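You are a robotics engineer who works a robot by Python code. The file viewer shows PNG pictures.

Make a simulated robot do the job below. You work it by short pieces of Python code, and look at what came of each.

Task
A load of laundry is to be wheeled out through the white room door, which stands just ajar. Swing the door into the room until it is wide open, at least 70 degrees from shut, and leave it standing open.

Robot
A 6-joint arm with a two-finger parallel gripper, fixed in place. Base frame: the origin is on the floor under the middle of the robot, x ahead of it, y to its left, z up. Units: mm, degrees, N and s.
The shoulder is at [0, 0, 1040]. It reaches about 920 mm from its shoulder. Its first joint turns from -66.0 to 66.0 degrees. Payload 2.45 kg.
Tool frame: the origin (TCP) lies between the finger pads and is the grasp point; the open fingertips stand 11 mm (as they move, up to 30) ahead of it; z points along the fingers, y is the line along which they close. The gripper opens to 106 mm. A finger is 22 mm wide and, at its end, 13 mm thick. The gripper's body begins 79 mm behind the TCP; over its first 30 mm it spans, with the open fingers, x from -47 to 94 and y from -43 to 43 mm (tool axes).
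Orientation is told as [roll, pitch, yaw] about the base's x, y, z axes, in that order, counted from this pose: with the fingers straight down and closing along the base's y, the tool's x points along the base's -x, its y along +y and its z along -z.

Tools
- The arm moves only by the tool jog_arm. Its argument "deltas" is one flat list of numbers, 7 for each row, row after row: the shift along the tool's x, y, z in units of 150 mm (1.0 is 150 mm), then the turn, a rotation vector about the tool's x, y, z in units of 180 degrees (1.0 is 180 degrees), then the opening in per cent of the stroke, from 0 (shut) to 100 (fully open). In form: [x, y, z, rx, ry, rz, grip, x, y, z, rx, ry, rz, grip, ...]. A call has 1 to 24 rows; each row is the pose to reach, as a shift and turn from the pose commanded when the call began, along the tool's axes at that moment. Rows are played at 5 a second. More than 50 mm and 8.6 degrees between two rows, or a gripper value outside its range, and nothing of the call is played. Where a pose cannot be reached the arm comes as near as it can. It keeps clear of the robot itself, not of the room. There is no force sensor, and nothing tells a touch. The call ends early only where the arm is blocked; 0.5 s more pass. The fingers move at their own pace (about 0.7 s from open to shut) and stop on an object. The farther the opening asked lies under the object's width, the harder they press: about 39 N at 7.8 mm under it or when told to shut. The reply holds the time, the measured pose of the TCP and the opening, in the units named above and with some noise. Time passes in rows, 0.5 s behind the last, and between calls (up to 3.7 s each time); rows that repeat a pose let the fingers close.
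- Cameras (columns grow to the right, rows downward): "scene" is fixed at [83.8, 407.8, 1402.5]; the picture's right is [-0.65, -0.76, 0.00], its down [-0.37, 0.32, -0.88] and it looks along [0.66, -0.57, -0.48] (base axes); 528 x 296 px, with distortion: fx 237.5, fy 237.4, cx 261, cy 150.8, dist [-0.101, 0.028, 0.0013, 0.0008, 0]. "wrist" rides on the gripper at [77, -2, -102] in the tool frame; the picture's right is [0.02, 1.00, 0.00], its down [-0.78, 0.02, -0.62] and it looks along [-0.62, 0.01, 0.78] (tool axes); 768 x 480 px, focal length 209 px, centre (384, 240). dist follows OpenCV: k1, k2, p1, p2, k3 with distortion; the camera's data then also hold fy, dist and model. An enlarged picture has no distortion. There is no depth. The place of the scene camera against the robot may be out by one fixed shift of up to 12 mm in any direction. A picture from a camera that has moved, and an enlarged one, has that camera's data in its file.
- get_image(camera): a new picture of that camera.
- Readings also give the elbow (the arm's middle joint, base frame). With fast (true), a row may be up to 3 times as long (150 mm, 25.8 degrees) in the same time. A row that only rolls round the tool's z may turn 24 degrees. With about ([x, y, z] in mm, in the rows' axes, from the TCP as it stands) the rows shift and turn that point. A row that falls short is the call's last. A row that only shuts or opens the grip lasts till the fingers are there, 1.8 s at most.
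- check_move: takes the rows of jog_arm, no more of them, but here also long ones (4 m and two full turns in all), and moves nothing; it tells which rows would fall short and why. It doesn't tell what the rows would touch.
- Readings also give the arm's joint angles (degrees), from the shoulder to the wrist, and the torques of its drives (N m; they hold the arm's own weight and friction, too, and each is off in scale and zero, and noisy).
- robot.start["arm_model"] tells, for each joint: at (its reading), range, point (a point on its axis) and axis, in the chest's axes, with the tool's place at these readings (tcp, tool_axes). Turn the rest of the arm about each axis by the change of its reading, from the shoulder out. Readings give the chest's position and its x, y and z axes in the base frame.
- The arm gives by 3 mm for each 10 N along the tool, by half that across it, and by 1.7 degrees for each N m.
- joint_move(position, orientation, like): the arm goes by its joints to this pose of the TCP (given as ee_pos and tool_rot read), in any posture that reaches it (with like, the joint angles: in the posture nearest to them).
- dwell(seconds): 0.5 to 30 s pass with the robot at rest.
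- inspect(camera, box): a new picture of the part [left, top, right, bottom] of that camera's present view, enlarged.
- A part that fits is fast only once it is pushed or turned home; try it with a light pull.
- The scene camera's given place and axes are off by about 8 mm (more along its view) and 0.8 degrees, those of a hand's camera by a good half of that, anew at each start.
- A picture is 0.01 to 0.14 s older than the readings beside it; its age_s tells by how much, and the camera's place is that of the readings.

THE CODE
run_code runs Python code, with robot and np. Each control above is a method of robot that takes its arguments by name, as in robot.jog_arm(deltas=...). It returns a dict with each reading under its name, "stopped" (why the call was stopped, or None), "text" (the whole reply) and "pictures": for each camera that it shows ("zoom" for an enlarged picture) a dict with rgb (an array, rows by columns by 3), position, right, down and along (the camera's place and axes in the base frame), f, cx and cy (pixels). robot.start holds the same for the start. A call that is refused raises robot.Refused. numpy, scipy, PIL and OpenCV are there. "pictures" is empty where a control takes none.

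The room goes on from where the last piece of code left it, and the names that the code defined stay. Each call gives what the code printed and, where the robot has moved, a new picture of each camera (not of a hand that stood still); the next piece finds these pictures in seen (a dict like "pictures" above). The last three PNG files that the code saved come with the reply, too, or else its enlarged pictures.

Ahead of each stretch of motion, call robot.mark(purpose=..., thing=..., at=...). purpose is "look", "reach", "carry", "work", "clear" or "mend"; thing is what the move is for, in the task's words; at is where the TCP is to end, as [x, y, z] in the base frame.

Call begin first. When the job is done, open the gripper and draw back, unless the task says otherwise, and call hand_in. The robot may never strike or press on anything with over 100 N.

Request:
begin()

```text
The code runs in /workdir/runs/start0.
clock: 0.0
ee_pos: [344.9, -50.3, 1200.1]
tool_rot: [-0.2, 0.0, -0.1]
width: 105.7
joint angles: [8.3, -5.4, 0.0, 74.8, 0.0, 90.0, -8.4]
joint torques: [-0.54, -5.96, -0.22, -8.07, -0.01, 0.03, 0.05]
elbow: [-26.6, 4.4, 1351.5]
chest position: [-0.2, 0.6, 1039.7]
chest axes: [[1.0, 0.0, 0.0], [0.0, 1.0, 0.0], [0.0, 0.0, 1.0]]
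at 0 s; pictures: scene, wrist
```

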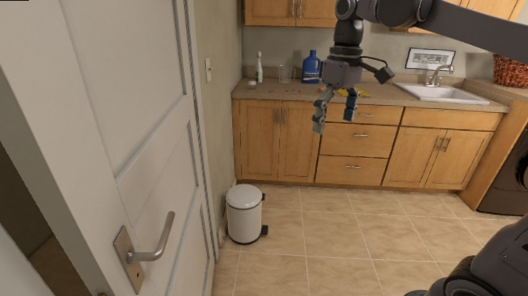

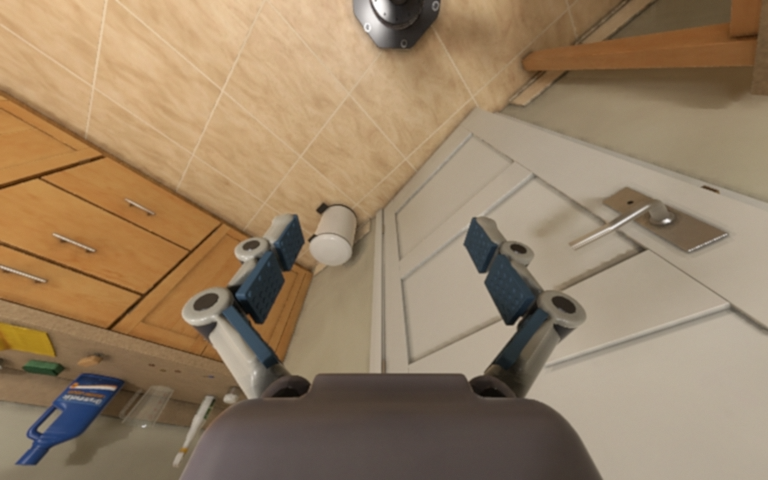

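```python
import pprint
s=robot.start
for k,v in s.items():
    if k!='pictures': print(k, v)
for k,p in s['pictures'].items():
    print(k,{a:b for a,b in p.items() if a!='rgb'})
from PIL import Image
Image.fromarray(s['pictures']['scene']['rgb']).resize((1584,888),Image.LANCZOS).save('a.png')
Image.fromarray(s['pictures']['wrist']['rgb']).resize((1536,960),Image.LANCZOS).save('b.png')
```

```text
stopped None
text clock: 0.0
ee_pos: [344.9, -50.3, 1200.1]
tool_rot: [-0.2, 0.0, -0.1]
width: 105.7
joint angles: [8.3, -5.4, 0.0, 74.8, 0.0, 90.0, -8.4]
joint torques: [-0.54, -5.96, -0.22, -8.07, -0.01, 0.03, 0.05]
elbow: [-26.6, 4.4, 1351.5]
chest position: [-0.2, 0.6, 1039.7]
chest axes: [[1.0, 0.0, 0.0], [0.0, 1.0, 0.0], [0.0, 0.0, 1.0]]
clock 0.0
ee_pos [344.9, -50.3, 1200.1]
tool_rot [-0.2, 0.0, -0.1]
width 105.7
joint angles [8.3, -5.4, 0.0, 74.8, 0.0, 90.0, -8.4]
joint torques [-0.54, -5.96, -0.22, -8.07, -0.01, 0.03, 0.05]
elbow [-26.6, 4.4, 1351.5]
chest position [-0.2, 0.6, 1039.7]
chest axes [[1.0, 0.0, 0.0], [0.0, 1.0, 0.0], [0.0, 0.0, 1.0]]
arm_model {'at': [8.35, -5.42, 0.0, 74.79, 0.01, 89.98, -8.35], 'range': [[-64.0, 64.0], [-52.0, 84.0], [0.0, 0.0], [28.0, 167.0], [-164.0, 164.0], [-115.0, 115.0], [-172.0, 172.0]], 'point': [[0.0, 0.0, -115.0], [0.0, 0.0, 0.0], [-8.7, 1.3, 93.2], [-29.2, 4.3, 310.6], [245.8, -36.1, 386.2], [344.7, -50.6, 386.2], [344.8, -50.6, 322.2]], 'axis': [[0.0, 0.0, -1.0], [0.0, 0.0, 0.0], [0.0, 0.0, 0.0], [0.0, 0.0, 0.0], [0.9894, -0.1452, 0.0], [0.1452, 0.9894, 0.0001], [0.0004, 0.0, -1.0]], 'slides': [False, False, False, False, False, False, False], 'tcp': [344.8, -50.6, 160.2], 'tool_axes': [[-1.0, -0.0001, -0.0004], [-0.0001, 1.0, 0.0], [0.0004, 0.0, -1.0]]}
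scene {'position': array([  83.8,  407.8, 1402.5]), 'right': array([-0.6526, -0.7577,  0.    ]), 'down': array([-0.3665,  0.3157, -0.8752]), 'along': array([ 0.6631, -0.5712, -0.4838]), 'f': 237.5, 'cx': 261.0, 'cy': 150.8, 'fy': 237.4, 'dist': array([-0.101 ,  0.028 ,  0.0013,  0.0008,  0.    ]), 'model': 'radial', 'age_s': 0.03}
wrist {'position': array([ 268.4,  -51.7, 1301.7]), 'right': array([-2.130e-02,  9.998e-01,  4.000e-04]), 'down': array([0.7822, 0.0164, 0.6228]), 'along': array([ 0.6227,  0.0137, -0.7823]), 'f': 208.8, 'cx': 384.0, 'cy': 240.0, 'age_s': 0.025}
at 0 s; pictures: a.png, b.png
```

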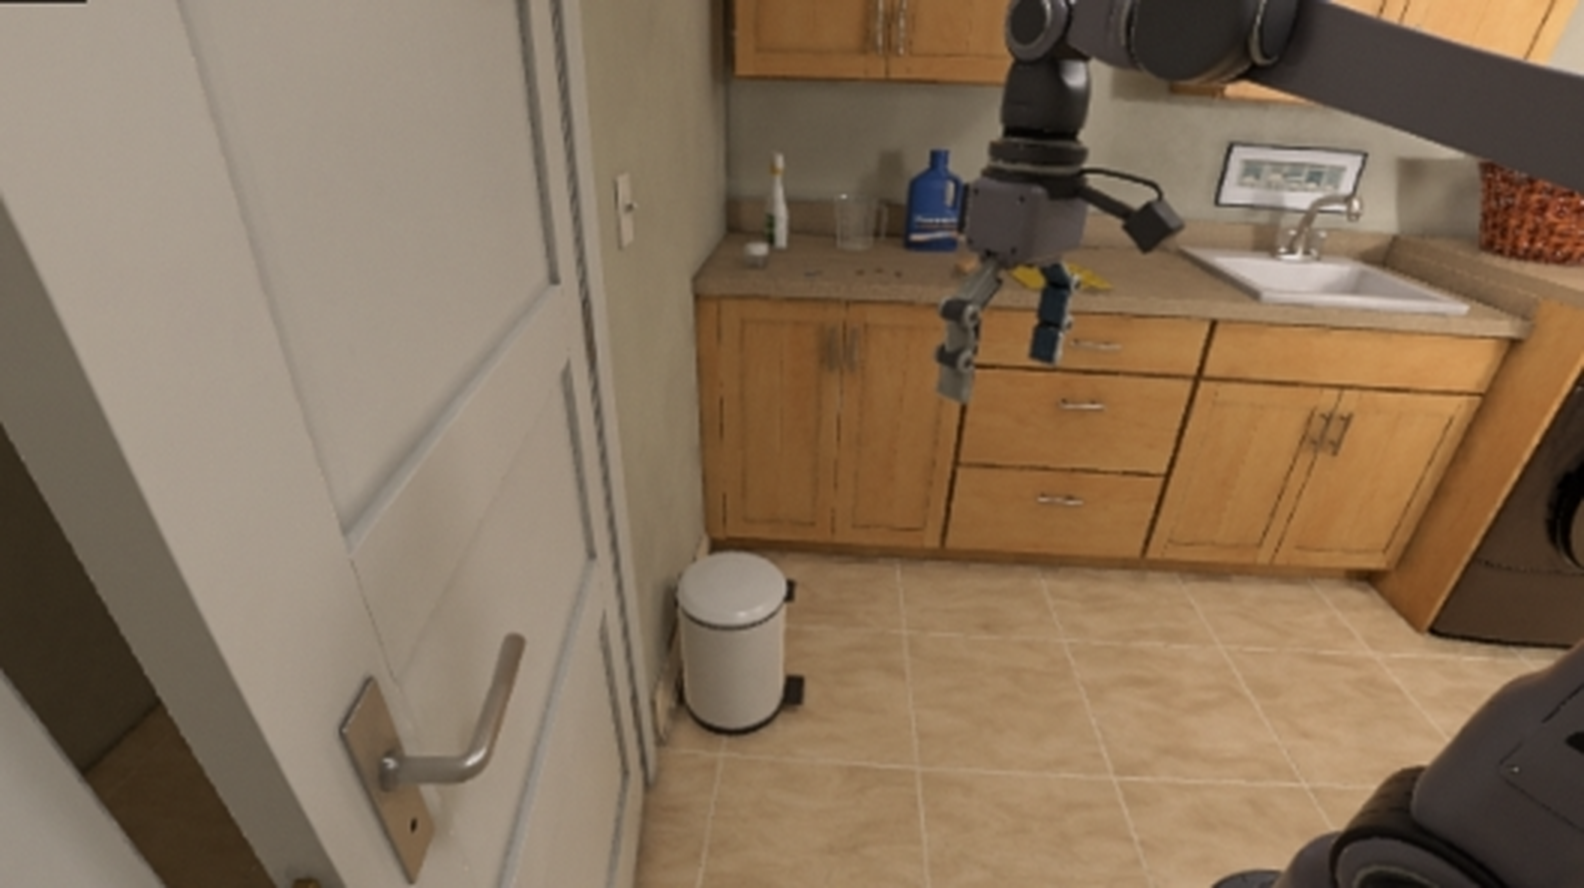

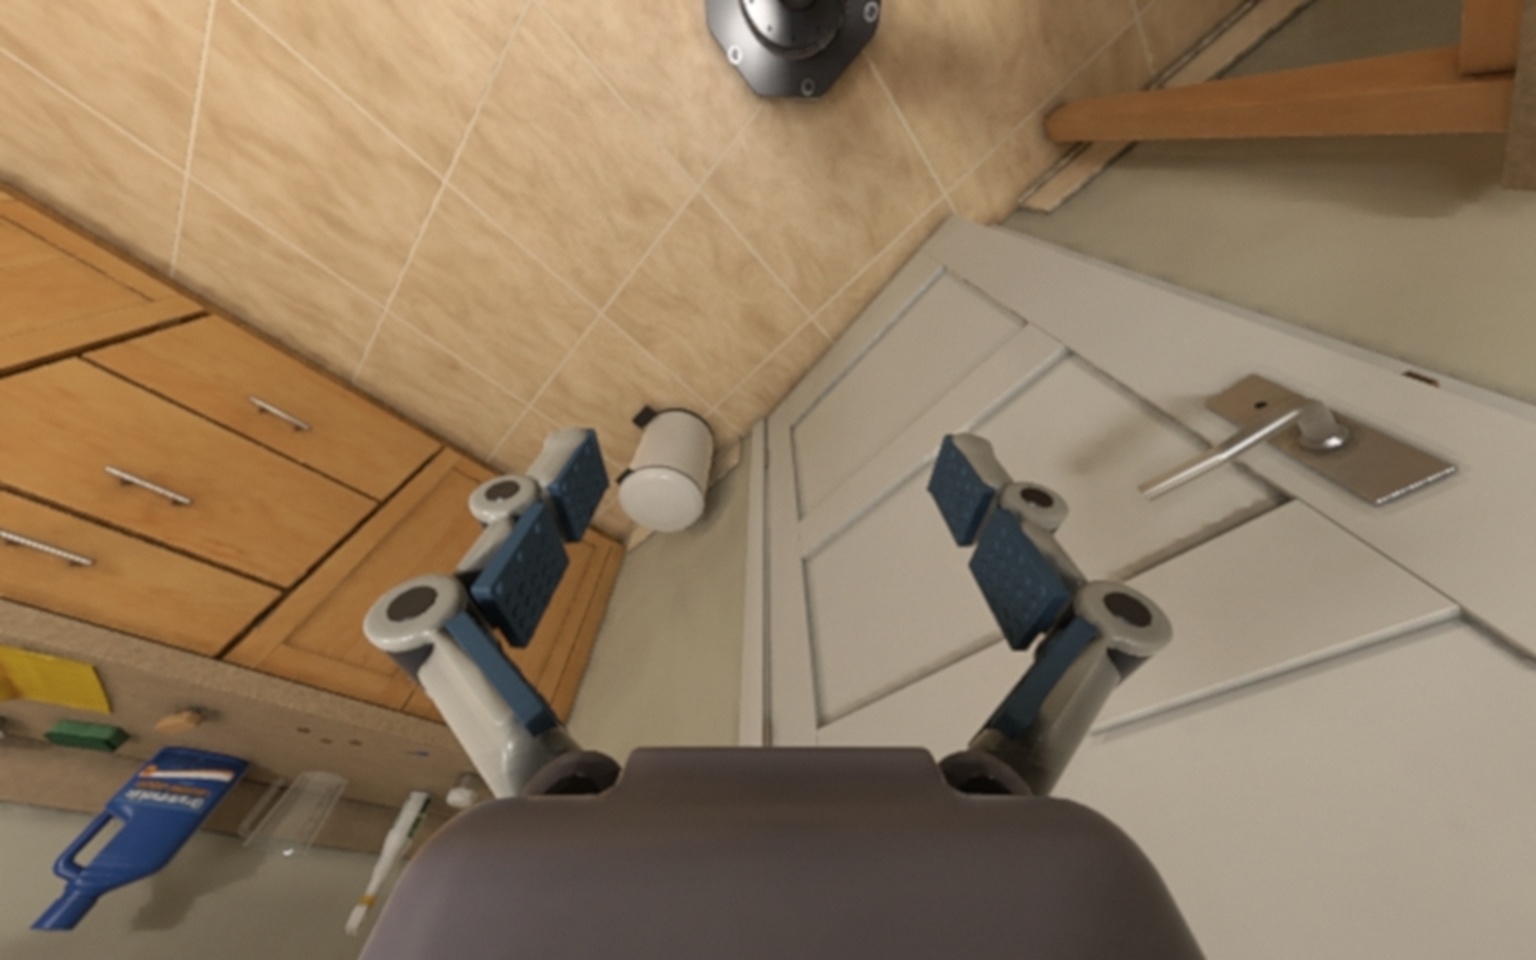

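```python
z1=robot.inspect(camera='scene',box=[70,180,230,296])['pictures']['zoom']
z2=robot.inspect(camera='wrist',box=[550,160,768,300])['pictures']['zoom']
z3=robot.inspect(camera='wrist',box=[340,70,580,240])['pictures']['zoom']
for z in (z1,z2,z3): print(z['rgb'].shape,{a:b for a,b in z.items() if a!='rgb'})
```

```text
(296, 528, 3) {'position': array([  83.8,  407.8, 1402.5]), 'right': array([-0.6526, -0.7577,  0.    ]), 'down': array([-0.3665,  0.3157, -0.8752]), 'along': array([ 0.6631, -0.5712, -0.4838]), 'f': 548.1, 'cx': 539.9, 'cy': -67.8, 'age_s': 0.03}
(480, 768, 3) {'position': array([ 268.4,  -51.7, 1301.7]), 'right': array([-2.130e-02,  9.998e-01,  4.000e-04]), 'down': array([0.7822, 0.0164, 0.6228]), 'along': array([ 0.6227,  0.0137, -0.7823]), 'f': 716.0, 'cx': -548.6, 'cy': 274.3, 'age_s': 0.025}
(480, 768, 3) {'position': array([ 268.4,  -51.7, 1301.7]), 'right': array([-2.130e-02,  9.998e-01,  4.000e-04]), 'down': array([0.7822, 0.0164, 0.6228]), 'along': array([ 0.6227,  0.0137, -0.7823]), 'f': 589.7, 'cx': 169.4, 'cy': 480.0, 'age_s': 0.025}
at 0 s; pictures: 002_zoom.png, 003_zoom.png, 004_zoom.png
```

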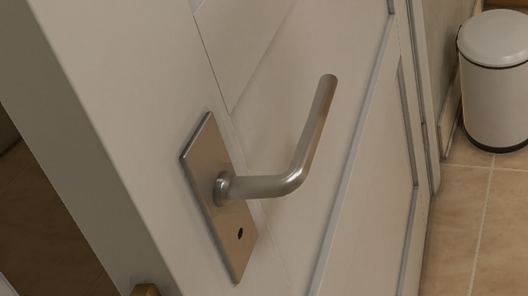

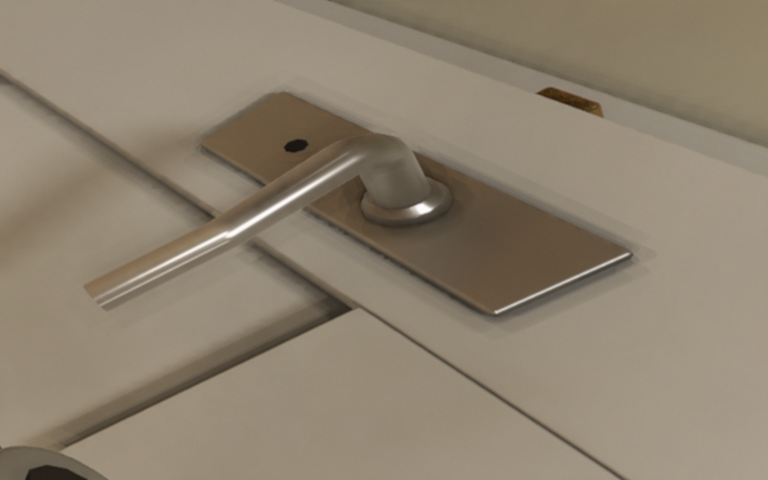

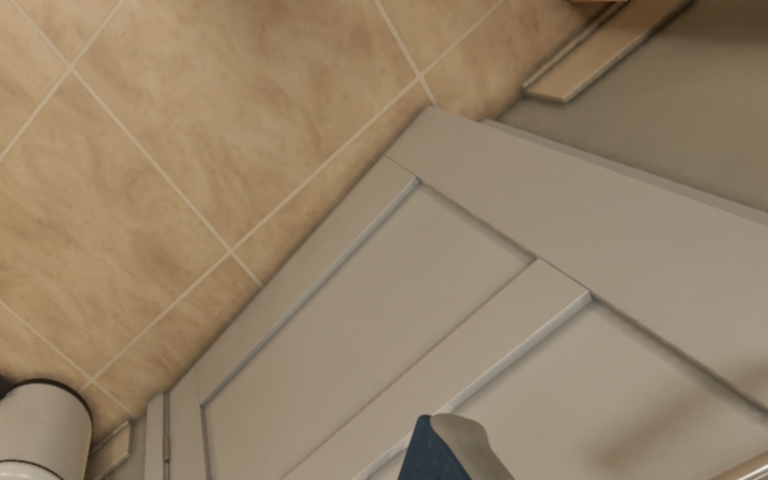

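```python
import cv2
def ray(p,u,v):
    if 'dist' in p and p.get('dist') is not None:
        K=np.array([[p['f'],0,p['cx']],[0,p.get('fy',p['f']),p['cy']],[0,0,1]])
        x,y=cv2.undistortPoints(np.array([[[u,v]]],float),K,np.array(p['dist']))[0,0]
    else:
        x=(u-p['cx'])/p['f'];y=(v-p['cy'])/p['f']
    d=np.array(p['along'])+x*np.array(p['right'])+y*np.array(p['down'])
    return np.array(p['position'],float),d/np.linalg.norm(d)
def tri(*rs):
    A=np.zeros((3,3));b=np.zeros(3)
    for o,d in rs:
        M=np.eye(3)-np.outer(d,d);A+=M;b+=M@o
    x=np.linalg.solve(A,b)
    return x.round(1),[round(float(np.linalg.norm(np.cross(x-o,d))),1) for o,d in rs]
def atz(r,z):
    o,d=r;return (o+d*(z-o[2])/d[2]).round(1)
def proj(p,X):
    d=np.array(X,float)-p['position']
    c=np.array([d@p['right'],d@p['down'],d@p['along']])
    if 'dist' in p:
        K=np.array([[p['f'],0,p['cx']],[0,p.get('fy',p['f']),p['cy']],[0,0,1]])
        return cv2.projectPoints(c[None],np.zeros(3),np.zeros(3),K,np.array(p['dist']))[0][0,0]
    return np.array([p['cx']+p['f']*c[0]/c[2],p['cy']+p['f']*c[1]/c[2]])
S0=robot.start['pictures']['scene'];W0=robot.start['pictures']['wrist']
pairs={'lever tip':((329,78),(96,296)),'keyhole':((240,233),(296,145)),'plate top hinge side':((210,111),(495,314)),'plate top free side':((181,157),(632,255)),'plate bottom free':((237,283),(284,92)),'plate bottom hinge':((257,235),(201,146)),'bend':((292,181),(375,150)),'rose':((222,188),(406,200)),'latch':((145,290),(570,100)),'panel corner':((229,113),(359,308))}
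for k,(a,b) in pairs.items(): print(k,tri(ray(z1,*a),ray(z2,*b)))
print('door bottom free',atz(ray(z3,430,106),10))
print('door bottom hinge',atz(ray(z3,168,392),10))
print('door bottom mid',atz(ray(z3,262,288),10))
print('frame hinge',atz(ray(z3,163,393),0),atz(ray(z3,147,402),0))
print('frame free',atz(ray(z3,486,119),0))
print('base',atz(ray(z3,524,85),0),atz(ray(z3,618,3),0),atz(ray(z3,130,422),0))
print('tiles',[atz(ray(z3,*q),0) for q in [(421,76),(231,251),(92,380),(72,67),(503,1)]])
print('tiles scene',[atz(ray(S0,q[0]/3,q[1]/3),0) for q in [(723,756),(918,768),(1112,777),(1305,786),(905,631),(1068,641),(650,790)]])
print('table leg',atz(ray(W0,530,62),0), 'bin',atz(ray(W0,340,215),0))
```

```text
lever tip (array([ 515.5,  301.9, 1013.3]), [7.9, 7.9])
keyhole (array([452. , 413.9, 957.7]), [7.5, 7.5])
plate top hinge side (array([ 468.3,  401.9, 1077.4]), [7.2, 7.2])
plate top free side (array([ 436.1,  427.5, 1077.2]), [7.1, 7.1])
plate bottom free (array([437.3, 428.7, 922.2]), [7.8, 7.8])
plate bottom hinge (array([471.1, 403.7, 922.3]), [6.8, 6.8])
bend (array([ 421.4,  369.9, 1017.9]), [6.1, 6.1])
rose (array([ 450.8,  413.2, 1015.4]), [7.8, 7.8])
latch (array([409.8, 473.1, 999.4]), [12.1, 12.1])
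panel corner (array([ 490.7,  390.1, 1048.5]), [7.4, 7.4])
door bottom free [397.  436.8  10. ]
door bottom hinge [1015.2  -38.6   10. ]
door bottom mid [746.6 165.1  10. ]
frame hinge [1024.1  -51.1    0. ] [1051.3  -91.5   -0. ]
frame free [416.6 553.    0. ]
base [361.7 603.8   0. ] [241.9 718.7   0. ] [1112.7 -136.1    0. ]
tiles [array([352.1, 410.3,   0. ]), array([671. ,  90.4,   0. ]), array([ 990.9, -228.1,    0. ]), array([ 352.1, -225.7,    0. ]), array([243.4, 520.3,   0. ])]
tiles scene [array([ 993.8, -192. ,    0. ]), array([ 675.3, -508.7,    0. ]), array([ 359.7, -818.7,    0. ]), array([   38.2, -1124.8,     0. ]), array([ 994.6, -829.9,    0. ]), array([  663. , -1140.9,     0. ]), array([1025.5,  -13.1,    0. ])]
table leg [209.9 641.1   0. ] bin [1078.8 -353.9    0. ]
at 0 s; pictures: none, as the robot has not moved
```

```python
z4=robot.inspect(camera='wrist',box=[330,180,458,260])['pictures']['zoom']
z5=robot.inspect(camera='scene',box=[150,0,270,296])['pictures']['zoom']
z6=robot.inspect(camera='scene',box=[0,0,264,296])['pictures']['zoom']
for z in (z4,z5,z6): print(z['rgb'].shape,{a:b for a,b in z.items() if a in('f','cx','cy')})
```

```text
(480, 768, 3) {'f': 1253.0, 'cx': 324.0, 'cy': 360.0}
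(296, 528, 3) {'f': 224.0, 'cx': 281.0, 'cy': 151.5}
(296, 528, 3) {'f': 215.6, 'cx': 270.3, 'cy': 151.6}
at 0 s; pictures: 005_zoom.png, 006_zoom.png, 007_zoom.png
```

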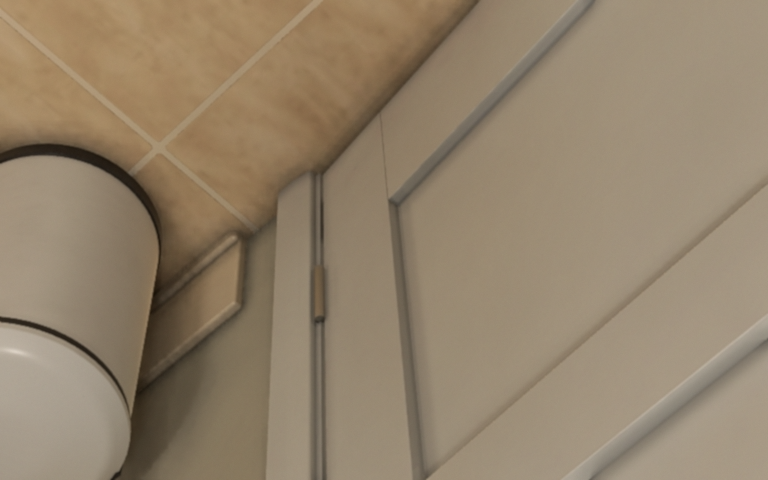

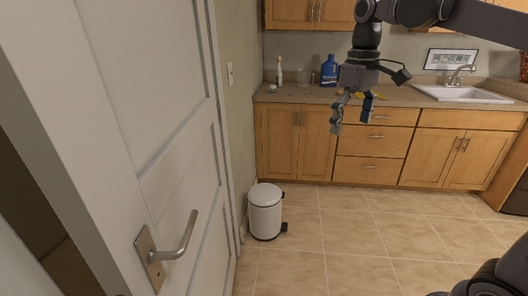

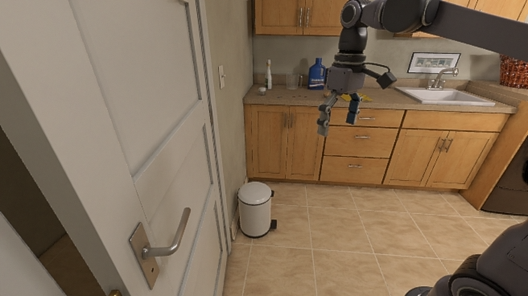

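```python
from scipy.spatial.transform import Rotation as Rot, Slerp
print('hinge bottom',atz(ray(z4,320,172),5),'stile seam',atz(ray(z4,380,113),8), atz(ray(z4,476,0),8))
def onplane(r,P,n):
    o,d=r;return (o+d*((np.array(P)-o)@n)/(d@n)).round(1)
H=np.array([1015.,-42.,0]);TH0=142.3
def U(th):return np.array([np.cos(np.radians(th)),np.sin(np.radians(th)),0])
def N(th):return U(th+90)
ez=np.array([0,0,1.])
def D(th,r,d,z):return H+r*U(th)+d*N(th)+z*ez
def toD(X,th):
    v=np.array(X)-H;return np.array([v@U(th),v@N(th),v[2]]).round(1)
for k,(a,b) in pairs.items():
    if 'plate' in k or k in('keyhole','panel corner','rose'):
        print(k,toD(onplane(ray(z2,*b),H+N(TH0)*3,N(TH0)),TH0),toD(onplane(ray(z1,*a),H+N(TH0)*3,N(TH0)),TH0))
R_REF=np.array([[-1,0,0],[0,1,0],[0,0,-1.]])
def Rof(rpy):return Rot.from_euler('xyz',rpy,degrees=True).as_matrix()@R_REF
def rpyof(R):return Rot.from_matrix(R@R_REF.T).as_euler('xyz',degrees=True).round(1)
def Rdoor(th,t,s=0):
    # x along the door to its free edge, fingers down and tilted by t toward the room face; s leans the wrist toward the free edge
    u,n=U(th),N(th);t=np.radians(t)
    z=-n*np.sin(t)-ez*np.cos(t);y=np.cross(z,u)
    R=np.c_[u,y,z]
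    return R@Rot.from_rotvec([0,-np.radians(s),0]).as_matrix()
cmdP=np.array([345.,-50.3,1200.]);cmdR=Rof([0,0,0])
def rows(poses,P0=None,R0=None):
    P0=cmdP if P0 is None else P0;R0=cmdR if R0 is None else R0
    out=[]
    for P,R,g in poses:
        out+=list(R0.T@(np.array(P)-P0)/150)+list(Rot.from_matrix(R0.T@R).as_rotvec()/np.pi)+[g]
    return [float(x) for x in out]
t=45
Rg=Rdoor(TH0,t);Pg=D(TH0,660,55,1015)
ps=[(Pg-100*Rg[:,2],Rg,60),(Pg,Rg,60)]+[(D(th,660,55,1015),Rdoor(th,t),0) for th in (148,154,160,165,170)]
print(robot.check_move(deltas=rows(ps))['text'])
print(Pg,rpyof(Rg))
```

```text
hinge bottom [1016.7  -39.8    5. ] stile seam [936.7  27.1   8. ] [800.6 123.6   8. ]
keyhole [723.4   3.  963.8] [ 750.6    3.  1007.6]
plate top hinge side [ 702.9    3.  1079.8] [ 732.     3.  1114.8]
plate top free side [ 742.5    3.  1080. ] [ 769.7    3.1 1115.3]
plate bottom free [742.9   3.  931.4] [772.2   3.  981.3]
plate bottom hinge [701.4   3.  933.1] [735.4   3.  980.9]
rose [ 724.2    3.  1018.4] [ 749.3    3.  1057.6]
panel corner [ 678.1    3.  1054. ] [ 715.2    3.  1094.7]
every row is in reach
[ 459.15848103  318.09055221 1015.        ] [ 45.    0.  -37.7]
at 0 s; pictures: scene, wrist
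```

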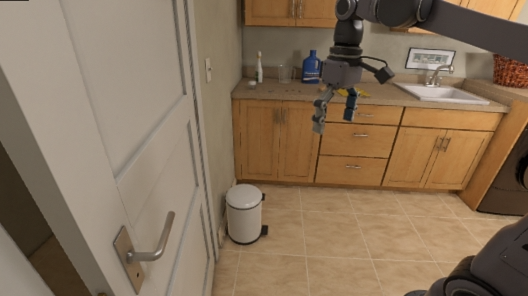

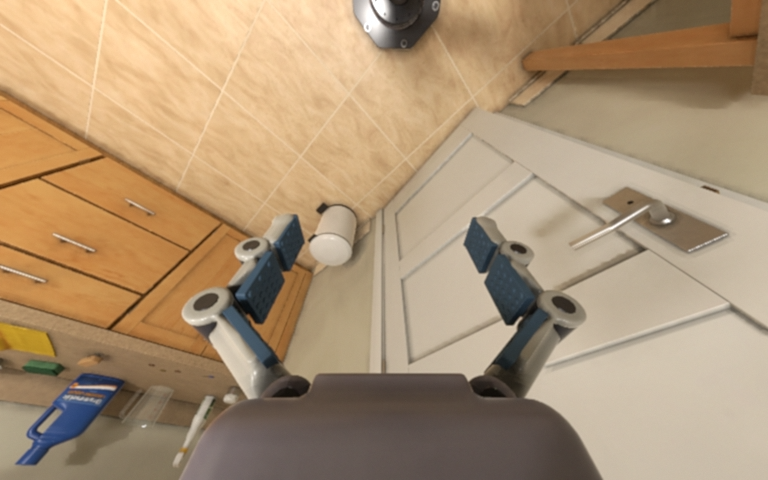

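```python
SH=np.array([0,0,1040.])
def arm(P,R):
    W=np.array(P)-226*R[:,2];v=W-SH;az=np.arctan2(v[1],v[0]);rho=np.hypot(v[0],v[1]);L=np.linalg.norm(v)
    a=np.arctan2(rho,v[2])-np.arccos(np.clip((312**2+L**2-385.5**2)/(2*312*L),-1,1))
    h=np.array([np.cos(az),np.sin(az),0]);E=SH+312*(np.sin(a)*h+np.cos(a)*ez)
    return W,E,np.degrees(az),np.degrees(a),L
def ddoor(X,th,Wd=785,T=42):
    v=np.array(X)-H;r=v@U(th);d=v@N(th)
    return np.hypot(max(r-Wd,0,-r),max(d,-T-d,0))
def clear(P,R,th):
    W,E,az,a,L=arm(P,R)
    fore=min(ddoor(E+(W-E)*k,th) for k in np.linspace(0,1,30))
    hand=min(ddoor(W+(P-110*R[:,2]-W)*k,th) for k in np.linspace(0,1,10))
    body=min(ddoor(P+R@np.array([x,y,z]),th) for x in(-47,0,47) for y in(-43,0,43) for z in(-79,-140))
    cam=min(ddoor(P+R@np.array([x,y,z]),th) for x in(70,110) for y in(-22,22) for z in(-90,-135))
    return dict(az=round(az),q2=round(a),L=round(L),fore=round(fore),hand=round(hand),body=round(body),cam=round(cam))
for t,s in((20,50),(15,55),(25,55)):
    print(t,s)
    ps=[(D(th,675,55,1018),Rdoor(th,t,s),0) for th in (142,150,160,170,175,180,185,190,200,210,214)]
    for p,th in zip(ps,(142,150,160,170,175,180,185,190,200,210,214)):print('  ',th,clear(p[0],p[1],th))
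    print(robot.check_move(deltas=rows(ps))['text'])
```

```text
20 50
   142 {'az': 55, 'q2': 26, 'L': 501, 'fore': 122, 'hand': 79, 'body': 20, 'cam': 36}
   150 {'az': 52, 'q2': 7, 'L': 387, 'fore': 122, 'hand': 79, 'body': 20, 'cam': 36}
   160 {'az': 39, 'q2': -20, 'L': 262, 'fore': 122, 'hand': 79, 'body': 20, 'cam': 36}
   170 {'az': 1, 'q2': -41, 'L': 198, 'fore': 122, 'hand': 79, 'body': 20, 'cam': 36}
   175 {'az': -24, 'q2': -36, 'L': 210, 'fore': 122, 'hand': 79, 'body': 20, 'cam': 36}
   180 {'az': -41, 'q2': -23, 'L': 250, 'fore': 120, 'hand': 79, 'body': 20, 'cam': 36}
   185 {'az': -51, 'q2': -9, 'L': 306, 'fore': 111, 'hand': 79, 'body': 20, 'cam': 36}
   190 {'az': -56, 'q2': 4, 'L': 371, 'fore': 100, 'hand': 79, 'body': 20, 'cam': 36}
   200 {'az': -59, 'q2': 28, 'L': 513, 'fore': 81, 'hand': 79, 'body': 20, 'cam': 36}
   210 {'az': -59, 'q2': 59, 'L': 659, 'fore': 65, 'hand': 79, 'body': 20, 'cam': 36}
   214 {'az': -58, 'q2': 81, 'L': 717, 'fore': 57, 'hand': 79, 'body': 20, 'cam': 36}
would fall short: row 11 (row 11: the arm is stretched; short by 17.0 mm and 1.0 degrees; no clear posture reaches the last pose from here; it does with the tool turned by [-20.0, -4.0, -22.0] degrees about the base axes)
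15 55
   142 {'az': 56, 'q2': 30, 'L': 515, 'fore': 116, 'hand': 71, 'body': 15, 'cam': 33}
   150 {'az': 54, 'q2': 11, 'L': 398, 'fore': 116, 'hand': 71, 'body': 15, 'cam': 33}
   160 {'az': 44, 'q2': -16, 'L': 265, 'fore': 116, 'hand': 71, 'body': 15, 'cam': 33}
   170 {'az': 8, 'q2': -42, 'L': 185, 'fore': 116, 'hand': 71, 'body': 15, 'cam': 33}
   175 {'az': -20, 'q2': -40, 'L': 191, 'fore': 116, 'hand': 71, 'body': 15, 'cam': 33}
   180 {'az': -40, 'q2': -27, 'L': 227, 'fore': 116, 'hand': 71, 'body': 15, 'cam': 33}
   185 {'az': -51, 'q2': -12, 'L': 283, 'fore': 112, 'hand': 71, 'body': 15, 'cam': 33}
   190 {'az': -57, 'q2': 2, 'L': 349, 'fore': 104, 'hand': 71, 'body': 15, 'cam': 33}
   200 {'az': -61, 'q2': 26, 'L': 493, 'fore': 89, 'hand': 71, 'body': 15, 'cam': 33}
   210 {'az': -60, 'q2': 55, 'L': 641, 'fore': 75, 'hand': 71, 'body': 15, 'cam': 33}
   214 {'az': -59, 'q2': 82, 'L': 700, 'fore': 67, 'hand': 71, 'body': 15, 'cam': 33}
every row is in reach
25 55
   142 {'az': 56, 'q2': 27, 'L': 493, 'fore': 133, 'hand': 82, 'body': 19, 'cam': 33}
   150 {'az': 54, 'q2': 8, 'L': 376, 'fore': 133, 'hand': 82, 'body': 19, 'cam': 33}
   160 {'az': 41, 'q2': -20, 'L': 245, 'fore': 133, 'hand': 82, 'body': 19, 'cam': 33}
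   170 {'az': 0, 'q2': -43, 'L': 177, 'fore': 133, 'hand': 82, 'body': 19, 'cam': 33}
   175 {'az': -27, 'q2': -37, 'L': 192, 'fore': 133, 'hand': 82, 'body': 19, 'cam': 33}
   180 {'az': -44, 'q2': -22, 'L': 237, 'fore': 131, 'hand': 82, 'body': 19, 'cam': 33}
   185 {'az': -53, 'q2': -7, 'L': 297, 'fore': 121, 'hand': 82, 'body': 19, 'cam': 33}
   190 {'az': -58, 'q2': 6, 'L': 366, 'fore': 111, 'hand': 82, 'body': 19, 'cam': 33}
   200 {'az': -61, 'q2': 31, 'L': 512, 'fore': 92, 'hand': 82, 'body': 19, 'cam': 33}
   210 {'az': -60, 'q2': 61, 'L': 661, 'fore': 75, 'hand': 82, 'body': 19, 'cam': 33}
   214 {'az': -59, 'q2': 82, 'L': 720, 'fore': 66, 'hand': 82, 'body': 19, 'cam': 33}
would fall short: row 11 (row 11: the arm is stretched; short by 18.0 mm and 1.0 degrees; no clear posture reaches the last pose from here; it does with the tool turned by [-20.0, -1.0, -22.0] degrees about the base axes)
at 0 s; pictures: scene, wrist
```

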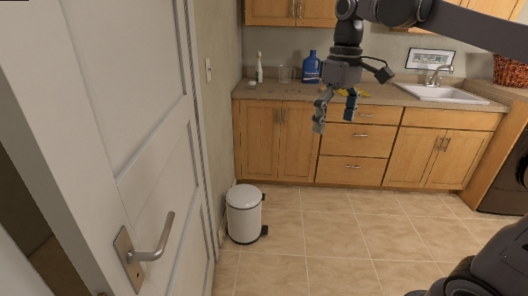

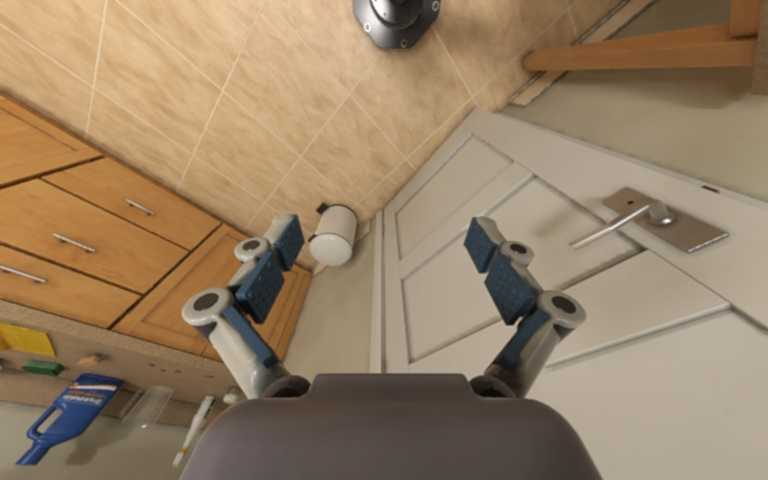

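```python
def wristj(P,R):
    W,E,az,a,L=arm(P,R);h=U(az);lat=np.cross(ez,h)
    v=W-E;p=np.arctan2(v[2],v@h)-np.radians(11.3)
    f=np.cos(p)*h+np.sin(p)*ez;dn=np.cross(lat,f)
    z=R[:,2];j6=np.degrees(np.arccos(f@z));j5=np.degrees(np.arctan2(z@lat,z@dn))
    ax=np.cross(f,z);ax/=np.linalg.norm(ax)
    j7=np.degrees(np.arctan2(np.cross(ax,R[:,1])@z,ax@R[:,1]))
    return np.round([j5,j6,j7])
print(wristj(cmdP,cmdR))
def sm(x):x=np.clip(x,0,1);return x*x*(3-2*x)
def sof(th,s0=30,s1=55):return s0+(s1-s0)*sm((th-175)/(207-175))
ths=(142.3,150,155,160,165,170,175,180,185,190,195,200,205,210,211)
for name,fn in(('var',sof),('45',lambda th:45)):
    ps=[(D(th,672,55,1018),Rdoor(th,18,fn(th)),0) for th in ths]
    for p,th in zip(ps,ths):print('  ',th,round(float(fn(th))),clear(p[0],p[1],th),wristj(p[0],p[1]))
    print(robot.check_move(deltas=rows(ps))['text'])
print('base front',atz(ray(W0,397,49),10))
```

```text
[ 0. 90. -8.]
   142.3 30 {'az': 47, 'q2': 21, 'L': 502, 'fore': 115, 'hand': 84, 'body': 28, 'cam': 47} [-41.  46. 115.]
   150 30 {'az': 42, 'q2': 3, 'L': 408, 'fore': 115, 'hand': 84, 'body': 28, 'cam': 47} [-41.  37. 106.]
   155 30 {'az': 36, 'q2': -8, 'L': 355, 'fore': 115, 'hand': 84, 'body': 28, 'cam': 47} [-36.  32.  93.]
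   160 30 {'az': 26, 'q2': -18, 'L': 312, 'fore': 115, 'hand': 84, 'body': 28, 'cam': 47} [-23.  27.  69.]
   165 30 {'az': 12, 'q2': -26, 'L': 284, 'fore': 115, 'hand': 84, 'body': 28, 'cam': 47} [ 1. 26. 31.]
   170 30 {'az': -5, 'q2': -28, 'L': 277, 'fore': 115, 'hand': 84, 'body': 28, 'cam': 47} [25. 32. -8.]
   175 30 {'az': -22, 'q2': -24, 'L': 291, 'fore': 111, 'hand': 84, 'body': 28, 'cam': 47} [ 38.  41. -37.]
   180 32 {'az': -35, 'q2': -16, 'L': 317, 'fore': 97, 'hand': 84, 'body': 27, 'cam': 46} [ 44.  48. -57.]
   185 36 {'az': -45, 'q2': -7, 'L': 351, 'fore': 87, 'hand': 83, 'body': 25, 'cam': 44} [ 49.  53. -74.]
   190 41 {'az': -52, 'q2': 4, 'L': 393, 'fore': 82, 'hand': 81, 'body': 23, 'cam': 41} [ 54.  59. -88.]
   195 47 {'az': -57, 'q2': 16, 'L': 444, 'fore': 82, 'hand': 78, 'body': 20, 'cam': 37} [ 57.  65. -96.]
   200 52 {'az': -60, 'q2': 28, 'L': 505, 'fore': 82, 'hand': 76, 'body': 18, 'cam': 34} [  58.   72. -100.]
   205 55 {'az': -60, 'q2': 41, 'L': 573, 'fore': 79, 'hand': 75, 'body': 16, 'cam': 32} [ 58.  79. -99.]
   210 55 {'az': -60, 'q2': 56, 'L': 647, 'fore': 72, 'hand': 74, 'body': 16, 'cam': 32} [ 55.  88. -93.]
   211 55 {'az': -60, 'q2': 61, 'L': 662, 'fore': 70, 'hand': 74, 'body': 16, 'cam': 32} [ 55.  90. -91.]
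every row is in reach
   142.3 45 {'az': 53, 'q2': 25, 'L': 500, 'fore': 114, 'hand': 79, 'body': 21, 'cam': 38} [-59.  56. 133.]
   150 45 {'az': 49, 'q2': 6, 'L': 395, 'fore': 114, 'hand': 79, 'body': 21, 'cam': 38} [-65.  46. 133.]
   155 45 {'az': 45, 'q2': -7, 'L': 332, 'fore': 114, 'hand': 79, 'body': 21, 'cam': 38} [-68.  39. 128.]
   160 45 {'az': 36, 'q2': -19, 'L': 277, 'fore': 114, 'hand': 79, 'body': 21, 'cam': 38} [-67.  30. 117.]
   165 45 {'az': 21, 'q2': -31, 'L': 237, 'fore': 114, 'hand': 79, 'body': 21, 'cam': 38} [-51.  18.  87.]
   170 45 {'az': 0, 'q2': -37, 'L': 220, 'fore': 114, 'hand': 79, 'body': 21, 'cam': 38} [22. 14. -2.]
   175 45 {'az': -23, 'q2': -33, 'L': 232, 'fore': 114, 'hand': 79, 'body': 21, 'cam': 38} [ 58.  30. -55.]
   180 45 {'az': -39, 'q2': -22, 'L': 268, 'fore': 111, 'hand': 79, 'body': 21, 'cam': 38} [ 64.  43. -76.]
   185 45 {'az': -48, 'q2': -9, 'L': 321, 'fore': 100, 'hand': 79, 'body': 21, 'cam': 38} [ 62.  52. -87.]
   190 45 {'az': -54, 'q2': 4, 'L': 383, 'fore': 88, 'hand': 79, 'body': 21, 'cam': 38} [ 59.  59. -92.]
   195 45 {'az': -56, 'q2': 16, 'L': 449, 'fore': 78, 'hand': 79, 'body': 21, 'cam': 38} [ 55.  65. -94.]
   200 45 {'az': -58, 'q2': 28, 'L': 519, 'fore': 68, 'hand': 79, 'body': 21, 'cam': 38} [ 51.  71. -94.]
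   205 45 {'az': -58, 'q2': 41, 'L': 590, 'fore': 59, 'hand': 79, 'body': 21, 'cam': 38} [ 48.  79. -92.]
   210 45 {'az': -58, 'q2': 58, 'L': 662, 'fore': 51, 'hand': 79, 'body': 21, 'cam': 38} [ 46.  89. -87.]
   211 45 {'az': -58, 'q2': 63, 'L': 676, 'fore': 49, 'hand': 79, 'body': 21, 'cam': 38} [ 45.  93. -85.]
every row is in reach
base front [178.5   6.5  10. ]
at 0 s; pictures: scene, wrist
```

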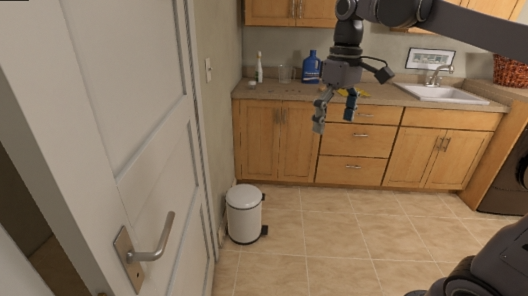

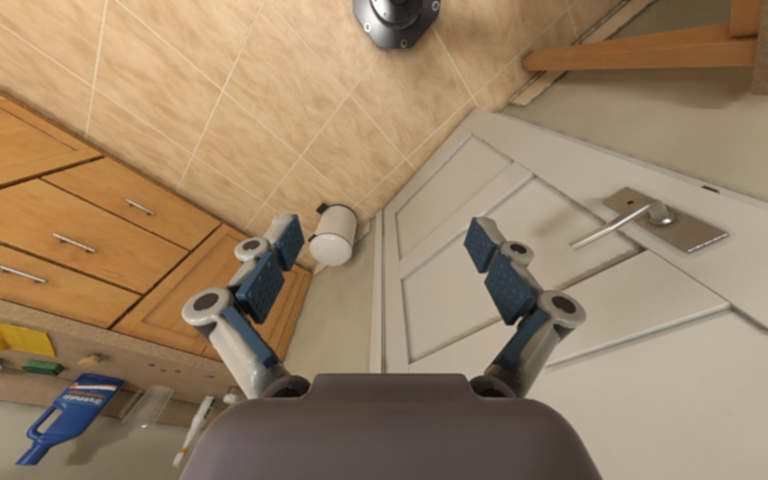

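```python
cmdP=np.array([344.8,-50.5,1200.1]);cmdR=Rof([0,0,0]);cmdG=100
log=[]
def play(poses):
    global cmdP,cmdR,cmdG
    r=robot.jog_arm(deltas=rows(poses))
    cmdP,cmdR,cmdG=np.array(poses[-1][0],float),poses[-1][1],poses[-1][2]
    log.append(r)
    print(r['text']);print('stopped',r['stopped'],'cmd',cmdP.round(1),rpyof(cmdR))
    return r
def steps(poses):
    P,R=cmdP,cmdR;o=[]
    for p,r,g in poses:
        o.append((round(float(np.linalg.norm(p-P))),round(float(np.degrees(Rot.from_matrix(R.T@r).magnitude())),1)));P,R=p,r
    return o
def prof(n,a=0.25):
    tt=(np.arange(n)+.5)/n;v=np.minimum(1,np.minimum(tt,1-tt)/a);return np.cumsum(v)/v.sum()
def bez(pts,k):
    pts=[np.array(p,float) for p in pts]
    while len(pts)>1:pts=[a+(b-a)*k for a,b in zip(pts,pts[1:])]
    return pts[0]
def slerp(R0,R1,k):return R0@Rot.from_rotvec(Rot.from_matrix(R0.T@R1).as_rotvec()*k).as_matrix()
Rg=Rdoor(TH0,18,35)
Ppre=D(TH0,718,100,1098)
ps=[(bez([cmdP,D(TH0,730,190,1170),Ppre],k),slerp(cmdR,Rg,k),100+(45-100)*k) for k in prof(14)]
print(steps(ps));print([clear(p[0],p[1],TH0) for p in ps[-2:]])
c=robot.check_move(deltas=rows(ps));print(c['text'])
if 'every row' in c['text']:
    robot.mark(purpose='reach',thing='door handle',at=[float(x) for x in Ppre.round()])
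    r=play(ps)
```

```text
[(8, 0.8), (24, 2.3), (39, 3.9), (50, 5.4), (46, 5.4), (42, 5.4), (38, 5.4), (35, 5.4), (31, 5.4), (28, 5.4), (25, 5.4), (17, 3.9), (10, 2.3), (3, 0.8)]
[{'az': 55, 'q2': 9, 'L': 489, 'fore': 171, 'hand': 130, 'body': 76, 'cam': 102}, {'az': 55, 'q2': 10, 'L': 490, 'fore': 169, 'hand': 128, 'body': 73, 'cam': 99}]
every row is in reach
Traceback (most recent call last):
  File "code8", line 29, in <module>
    r=play(ps)
  File "code8", line 5, in play
    r=robot.jog_arm(deltas=rows(poses))
Refused: row 4 steps farther than a row can; nothing moved
at 0 s; pictures: scene, wrist
```

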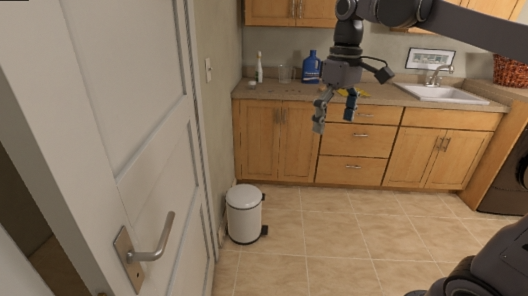

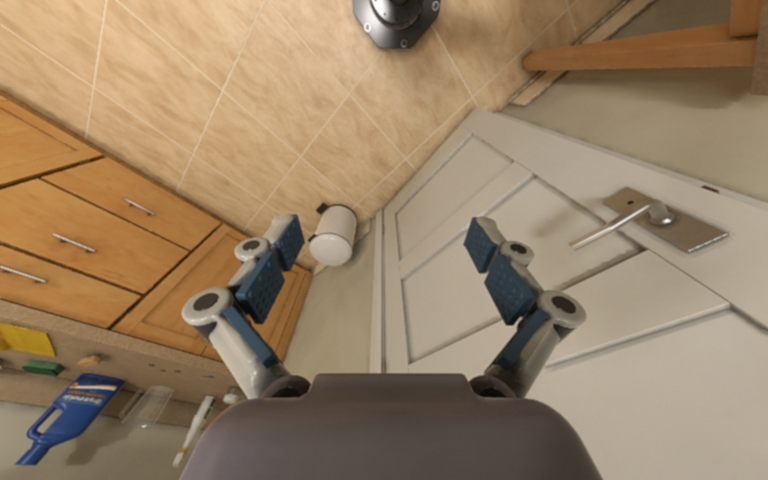

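```python
ps=[(bez([cmdP,D(TH0,730,220,1170),Ppre],k),slerp(cmdR,Rg,k),100+(45-100)*k) for k in prof(15)]
print(steps(ps))
robot.mark(purpose='reach',thing='door handle',at=[float(x) for x in Ppre.round()])
r=play(ps)
```

```text
[(7, 0.7), (20, 2.0), (32, 3.4), (42, 4.8), (42, 5.1), (40, 5.1), (37, 5.1), (34, 5.1), (32, 5.1), (30, 5.1), (28, 5.1), (25, 4.8), (17, 3.4), (10, 2.0), (3, 0.7)]
clock: 3.4
ee_pos: [385.5, 318.6, 1099.6]
tool_rot: [21.8, -32.9, -50.1]
width: 47.3
joint angles: [-54.9, 9.6, 0.0, 104.7, -36.8, 76.8, 102.8]
joint torques: [-0.23, -8.73, -0.43, -8.37, -1.14, -0.5, 0.09]
elbow: [29.8, 43.9, 1352.1]
joints allow a turn about the tool's z of: [70.0, -270.0]
chest position: [-0.2, 0.6, 1039.7]
chest axes: [[1.0, 0.0, 0.0], [0.0, 1.0, 0.0], [0.0, 0.0, 1.0]]
stopped None cmd [ 385.7  318.  1098. ] [ 21.6 -33.1 -49.9]
at 3 s; pictures: scene, wrist
```

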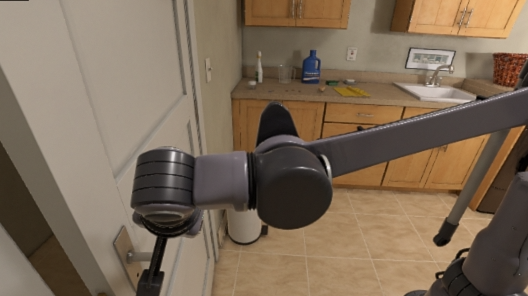

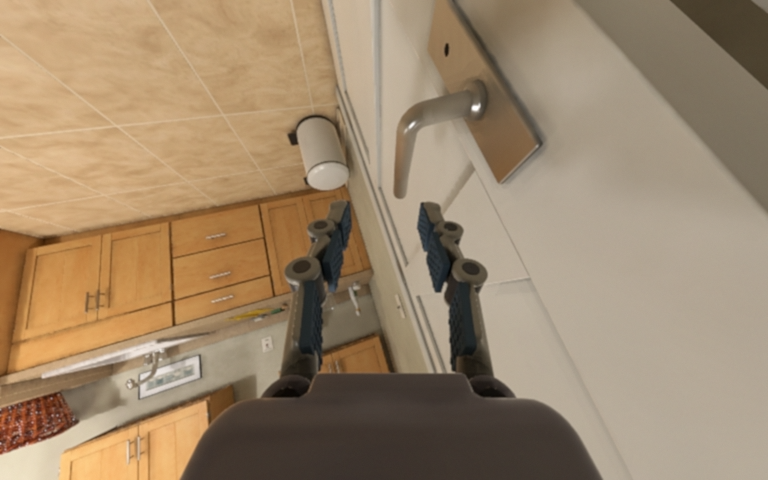

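```python
W1=seen['wrist'];S1=seen['scene']
y1=robot.inspect(camera='wrist',box=[330,0,650,200])['pictures']['zoom']
y2=robot.inspect(camera='wrist',box=[250,60,460,230])['pictures']['zoom']
y3=robot.inspect(camera='scene',box=[100,80,400,296])['pictures']['zoom']
for z in (W1,y1,y2,y3): print(z['rgb'].shape,{a:b for a,b in z.items() if a!='rgb'})
```

```text
(480, 768, 3) {'position': array([ 282. ,  381.2, 1134.7]), 'right': array([0.57  , 0.7653, 0.2989]), 'down': array([ 0.0542, -0.398 ,  0.9158]), 'along': array([ 0.8198, -0.5059, -0.2684]), 'f': 208.8, 'cx': 384.0, 'cy': 240.0, 'age_s': 0.045}
(480, 768, 3) {'position': array([ 282. ,  381.2, 1134.7]), 'right': array([0.57  , 0.7653, 0.2989]), 'down': array([ 0.0542, -0.398 ,  0.9158]), 'along': array([ 0.8198, -0.5059, -0.2684]), 'f': 501.2, 'cx': 129.6, 'cy': 576.0, 'age_s': 0.045}
(480, 768, 3) {'position': array([ 282. ,  381.2, 1134.7]), 'right': array([0.57  , 0.7653, 0.2989]), 'down': array([ 0.0542, -0.398 ,  0.9158]), 'along': array([ 0.8198, -0.5059, -0.2684]), 'f': 589.7, 'cx': 465.9, 'cy': 508.2, 'age_s': 0.045}
(296, 528, 3) {'position': array([  83.8,  407.8, 1402.5]), 'right': array([-0.6526, -0.7577,  0.    ]), 'down': array([-0.3665,  0.3157, -0.8752]), 'along': array([ 0.6632, -0.5711, -0.4838]), 'f': 304.4, 'cx': 280.3, 'cy': 96.1, 'age_s': 0.05}
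at 3 s; pictures: 022_zoom.png, 023_zoom.png, 024_zoom.png
```

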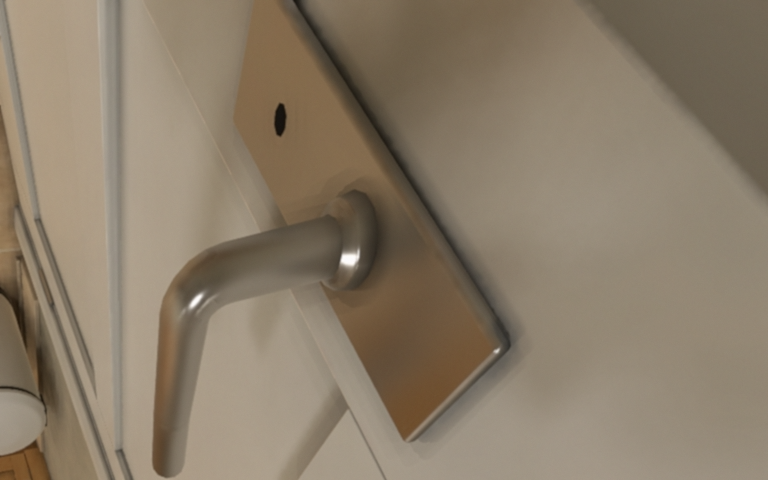

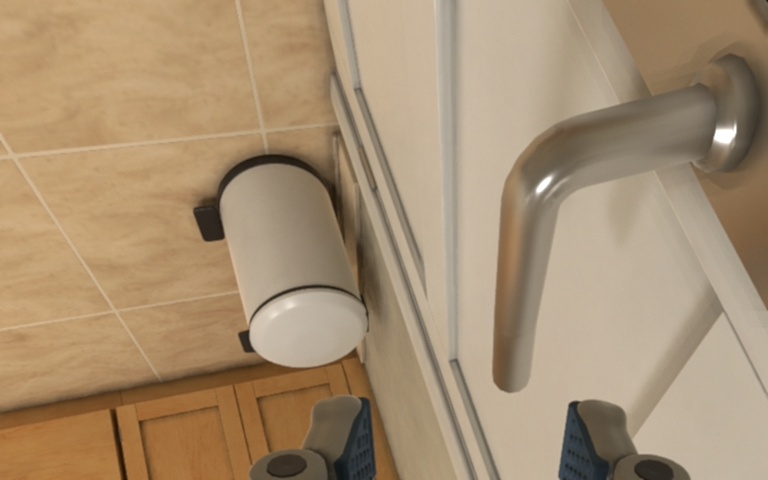

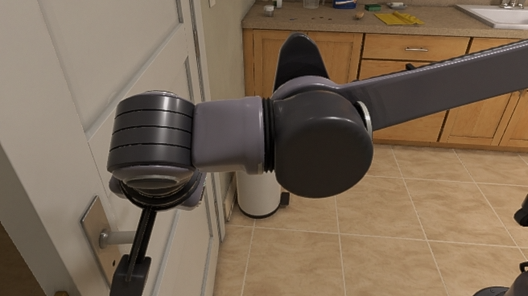

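```python
pp={'keyhole':((296,145),(280,119)),'plate top hinge':((495,314),(408,439)),'plate top free':((630,255),(502,349)),'plate bottom hinge':((201,146),(234,119)),'rose':((406,200),(352,241)),'lever tip':((96,296),(168,466)),'panel corner':((359,308),(349,408))}
for k,(a,b) in pp.items():
    X,e=tri(ray(z2,*a),ray(y1,*b));print(k,X,e,toD(X,TH0))
X,e=tri(ray(z4,158,148),ray(y2,263,130));print('tile',X,e,atz(ray(y2,263,130),0),atz(ray(y2,14,156),0),atz(ray(y2,116,311),0))
# lever axis: planes through each camera and the lever's centre line
def plane(p,a,b):
    o,d1=ray(p,*a);_,d2=ray(p,*b);n=np.cross(d1,d2);return o,n/np.linalg.norm(n)
pl=plane(z2,(96,296),(330,168))
for q in[(168,460),(176,400),(183,335)]:
    print('lever',toD(onplane(ray(y1,*q),*pl),TH0))
pl2=plane(y1,(330,247),(230,270))
print('neck',[toD(onplane(ray(z2,*q),*pl2),TH0) for q in[(398,188),(385,160)]])
# free edge
print('edge',[toD(onplane(ray(y1,*q),H,N(TH0)),TH0) for q in[(580,0),(767,213)]],[toD(onplane(ray(z2,*q),H,N(TH0)),TH0) for q in[(280,0),(767,177)]])
# arm
P=np.array(r['ee_pos']);R=Rof(r['tool_rot']);W,E,az,a,L=arm(P,R);print(W,E,az)
h=U(az);lat=np.cross(ez,h);v=W-E;p=np.arctan2(v[2],v@h)-np.radians(11.3);f=np.cos(p)*h+np.sin(p)*ez
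for nm,X in(('W',W),('J5',W-100*f),('J5+40',W-100*f+40*lat),('E',E)):print(nm,proj(y3,X),(X-y3['position'])@y3['along'])
```

```text
keyhole [439.8 395.8 965.2] [0.3, 0.3] [722.8   5.4 965.2]
plate top hinge [ 457.1  385.6 1079.7] [0.0, 0.0] [ 702.9    2.8 1079.7]
plate top free [ 426.1  409.8 1079.9] [0.3, 0.3] [ 742.2    2.7 1079.9]
plate bottom hinge [457.4 384.7 931.7] [1.5, 1.5] [702.1   3.4 931.7]
rose [ 439.5  396.2 1020.4] [0.6, 0.6] [ 723.3    5.2 1020.4]
lever tip [ 501.7  288.  1018.8] [0.6, 0.6] [ 607.9   52.8 1018.8]
panel corner [ 478.6  374.2 1051.6] [0.0, 0.0] [ 678.9   -1.3 1051.6]
tile [ 988.9 -231.1   -6. ] [5.3, 5.3] [ 979.1 -227.2    0. ] [ 662.9 -547.3    0. ] [ 981.3 -866.5    0. ]
lever [ 611.    52.1 1017.7]
lever [ 664.1   54.6 1020. ]
lever [ 702.7   57.2 1022.2]
neck [array([ 722.5,   17.5, 1020.5]), array([ 722.7,   40.5, 1020.5])]
edge [array([ 784.5,    0. , 1041.6]), array([ 784.3,    0. , 1093.5])] [array([785. ,   0. , 872.5]), array([ 784. ,    0. , 1072.5])]
[ 248.00100959  352.20404614 1275.78398259] [  29.94533832   42.52752575 1347.63401351] 54.84908585813419
W [182.27825236 146.09705744] 201.95416803602902
J5 [323.5220494   89.68149752] 191.68866444122474
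J5+40 [340.68149648 125.62860577] 156.8463291544208
E [756.37607583  23.5084445 ] 199.43486268761475
at 3 s; pictures: none, as the robot has not moved
```

```python
RC,DC,ZC,ZT=670,55,1019.5,11
def hold(th,s,g,t=18,rc=None,back=0):
    R=Rdoor(th,t,s);return (D(th,RC if rc is None else rc,DC,ZC)-(ZT+back)*R[:,2],R,g)
Pg,Rg,_=hold(TH0,35,0)
ps=[(bez([cmdP,Pg-62*Rg[:,2],Pg-40*Rg[:,2],Pg],k),Rg,36) for k in prof(8,0.3)]
for p in ps:print(toD(p[0],TH0),(Rg.T@(D(TH0,RC,DC,ZC)-p[0])).round(1))
ps+=[(Pg,Rg,36),(Pg,Rg,11)]
print(steps(ps))
robot.mark(purpose='reach',thing='door handle',at=[float(x) for x in Pg.round()])
r=play(ps)
```

```text
[ 717.3   97.2 1095.6] [10.3 16.6 97.1]
[ 714.9   89.6 1088.7] [ 7.1 11.5 88.4]
[ 709.9   80.  1077.8] [ 3.6  5.7 74.6]
[ 703.5   72.7 1066.6] [ 1.4  2.3 60.4]
[ 695.5   67.  1054.5] [ 0.4  0.6 45. ]
[ 685.8   62.  1041. ] [ 0.   0.1 27.6]
[ 678.8   58.9 1031.5] [ 0.   0.  15.3]
[ 676.3   57.8 1028.1] [ 0. -0. 11.]
[(4, 0.0), (11, 0.0), (15, 0.0), (15, 0.0), (16, 0.0), (17, 0.0), (12, 0.0), (4, 0.0), (0, 0.0), (0, 0.0)]
clock: 6.5
ee_pos: [444.9, 326.1, 1027.1]
tool_rot: [21.9, -32.9, -50.1]
width: 15.4
joint angles: [-49.6, 21.4, 0.0, 116.1, -35.6, 73.5, 98.4]
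joint torques: [-0.24, -10.38, -0.32, -9.27, -2.0, -0.91, 0.04]
elbow: [74.2, 83.9, 1330.3]
joints allow a turn about the tool's z of: [70.0, -270.0]
chest position: [-0.2, 0.6, 1039.7]
chest axes: [[1.0, 0.0, 0.0], [0.0, 1.0, 0.0], [0.0, 0.0, 1.0]]
stopped None cmd [ 444.6  325.9 1028.1] [ 21.6 -33.1 -49.9]
at 7 s; pictures: scene, wrist
```

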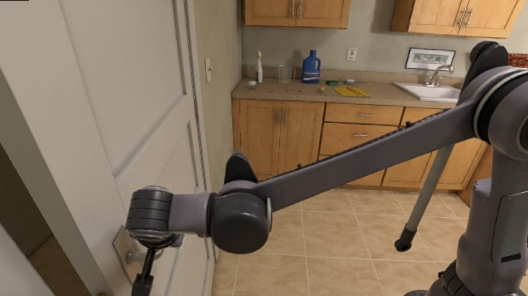

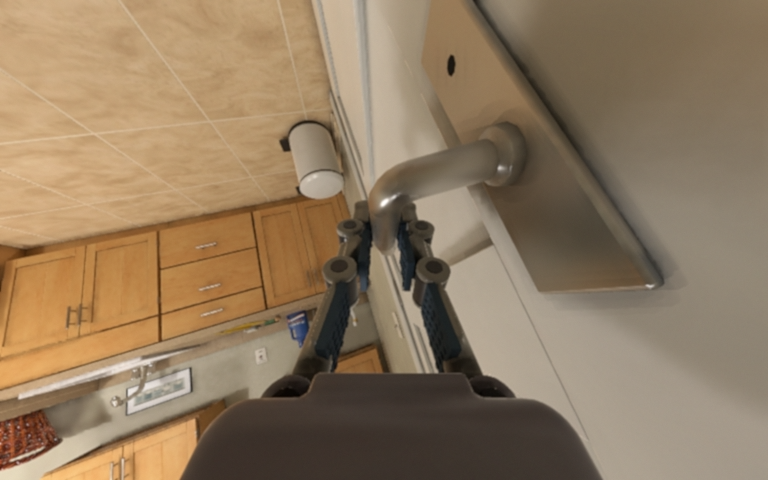

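```python
W2=seen['wrist'];S2=seen['scene'];r2=r
x1=robot.inspect(camera='wrist',box=[300,130,500,300])['pictures']['zoom']
x2=robot.inspect(camera='scene',box=[300,20,528,160])['pictures']['zoom']
x3=robot.inspect(camera='scene',box=[300,156,528,296])['pictures']['zoom']
```

```text
at 7 s; pictures: 027_zoom.png, 028_zoom.png, 029_zoom.png
```

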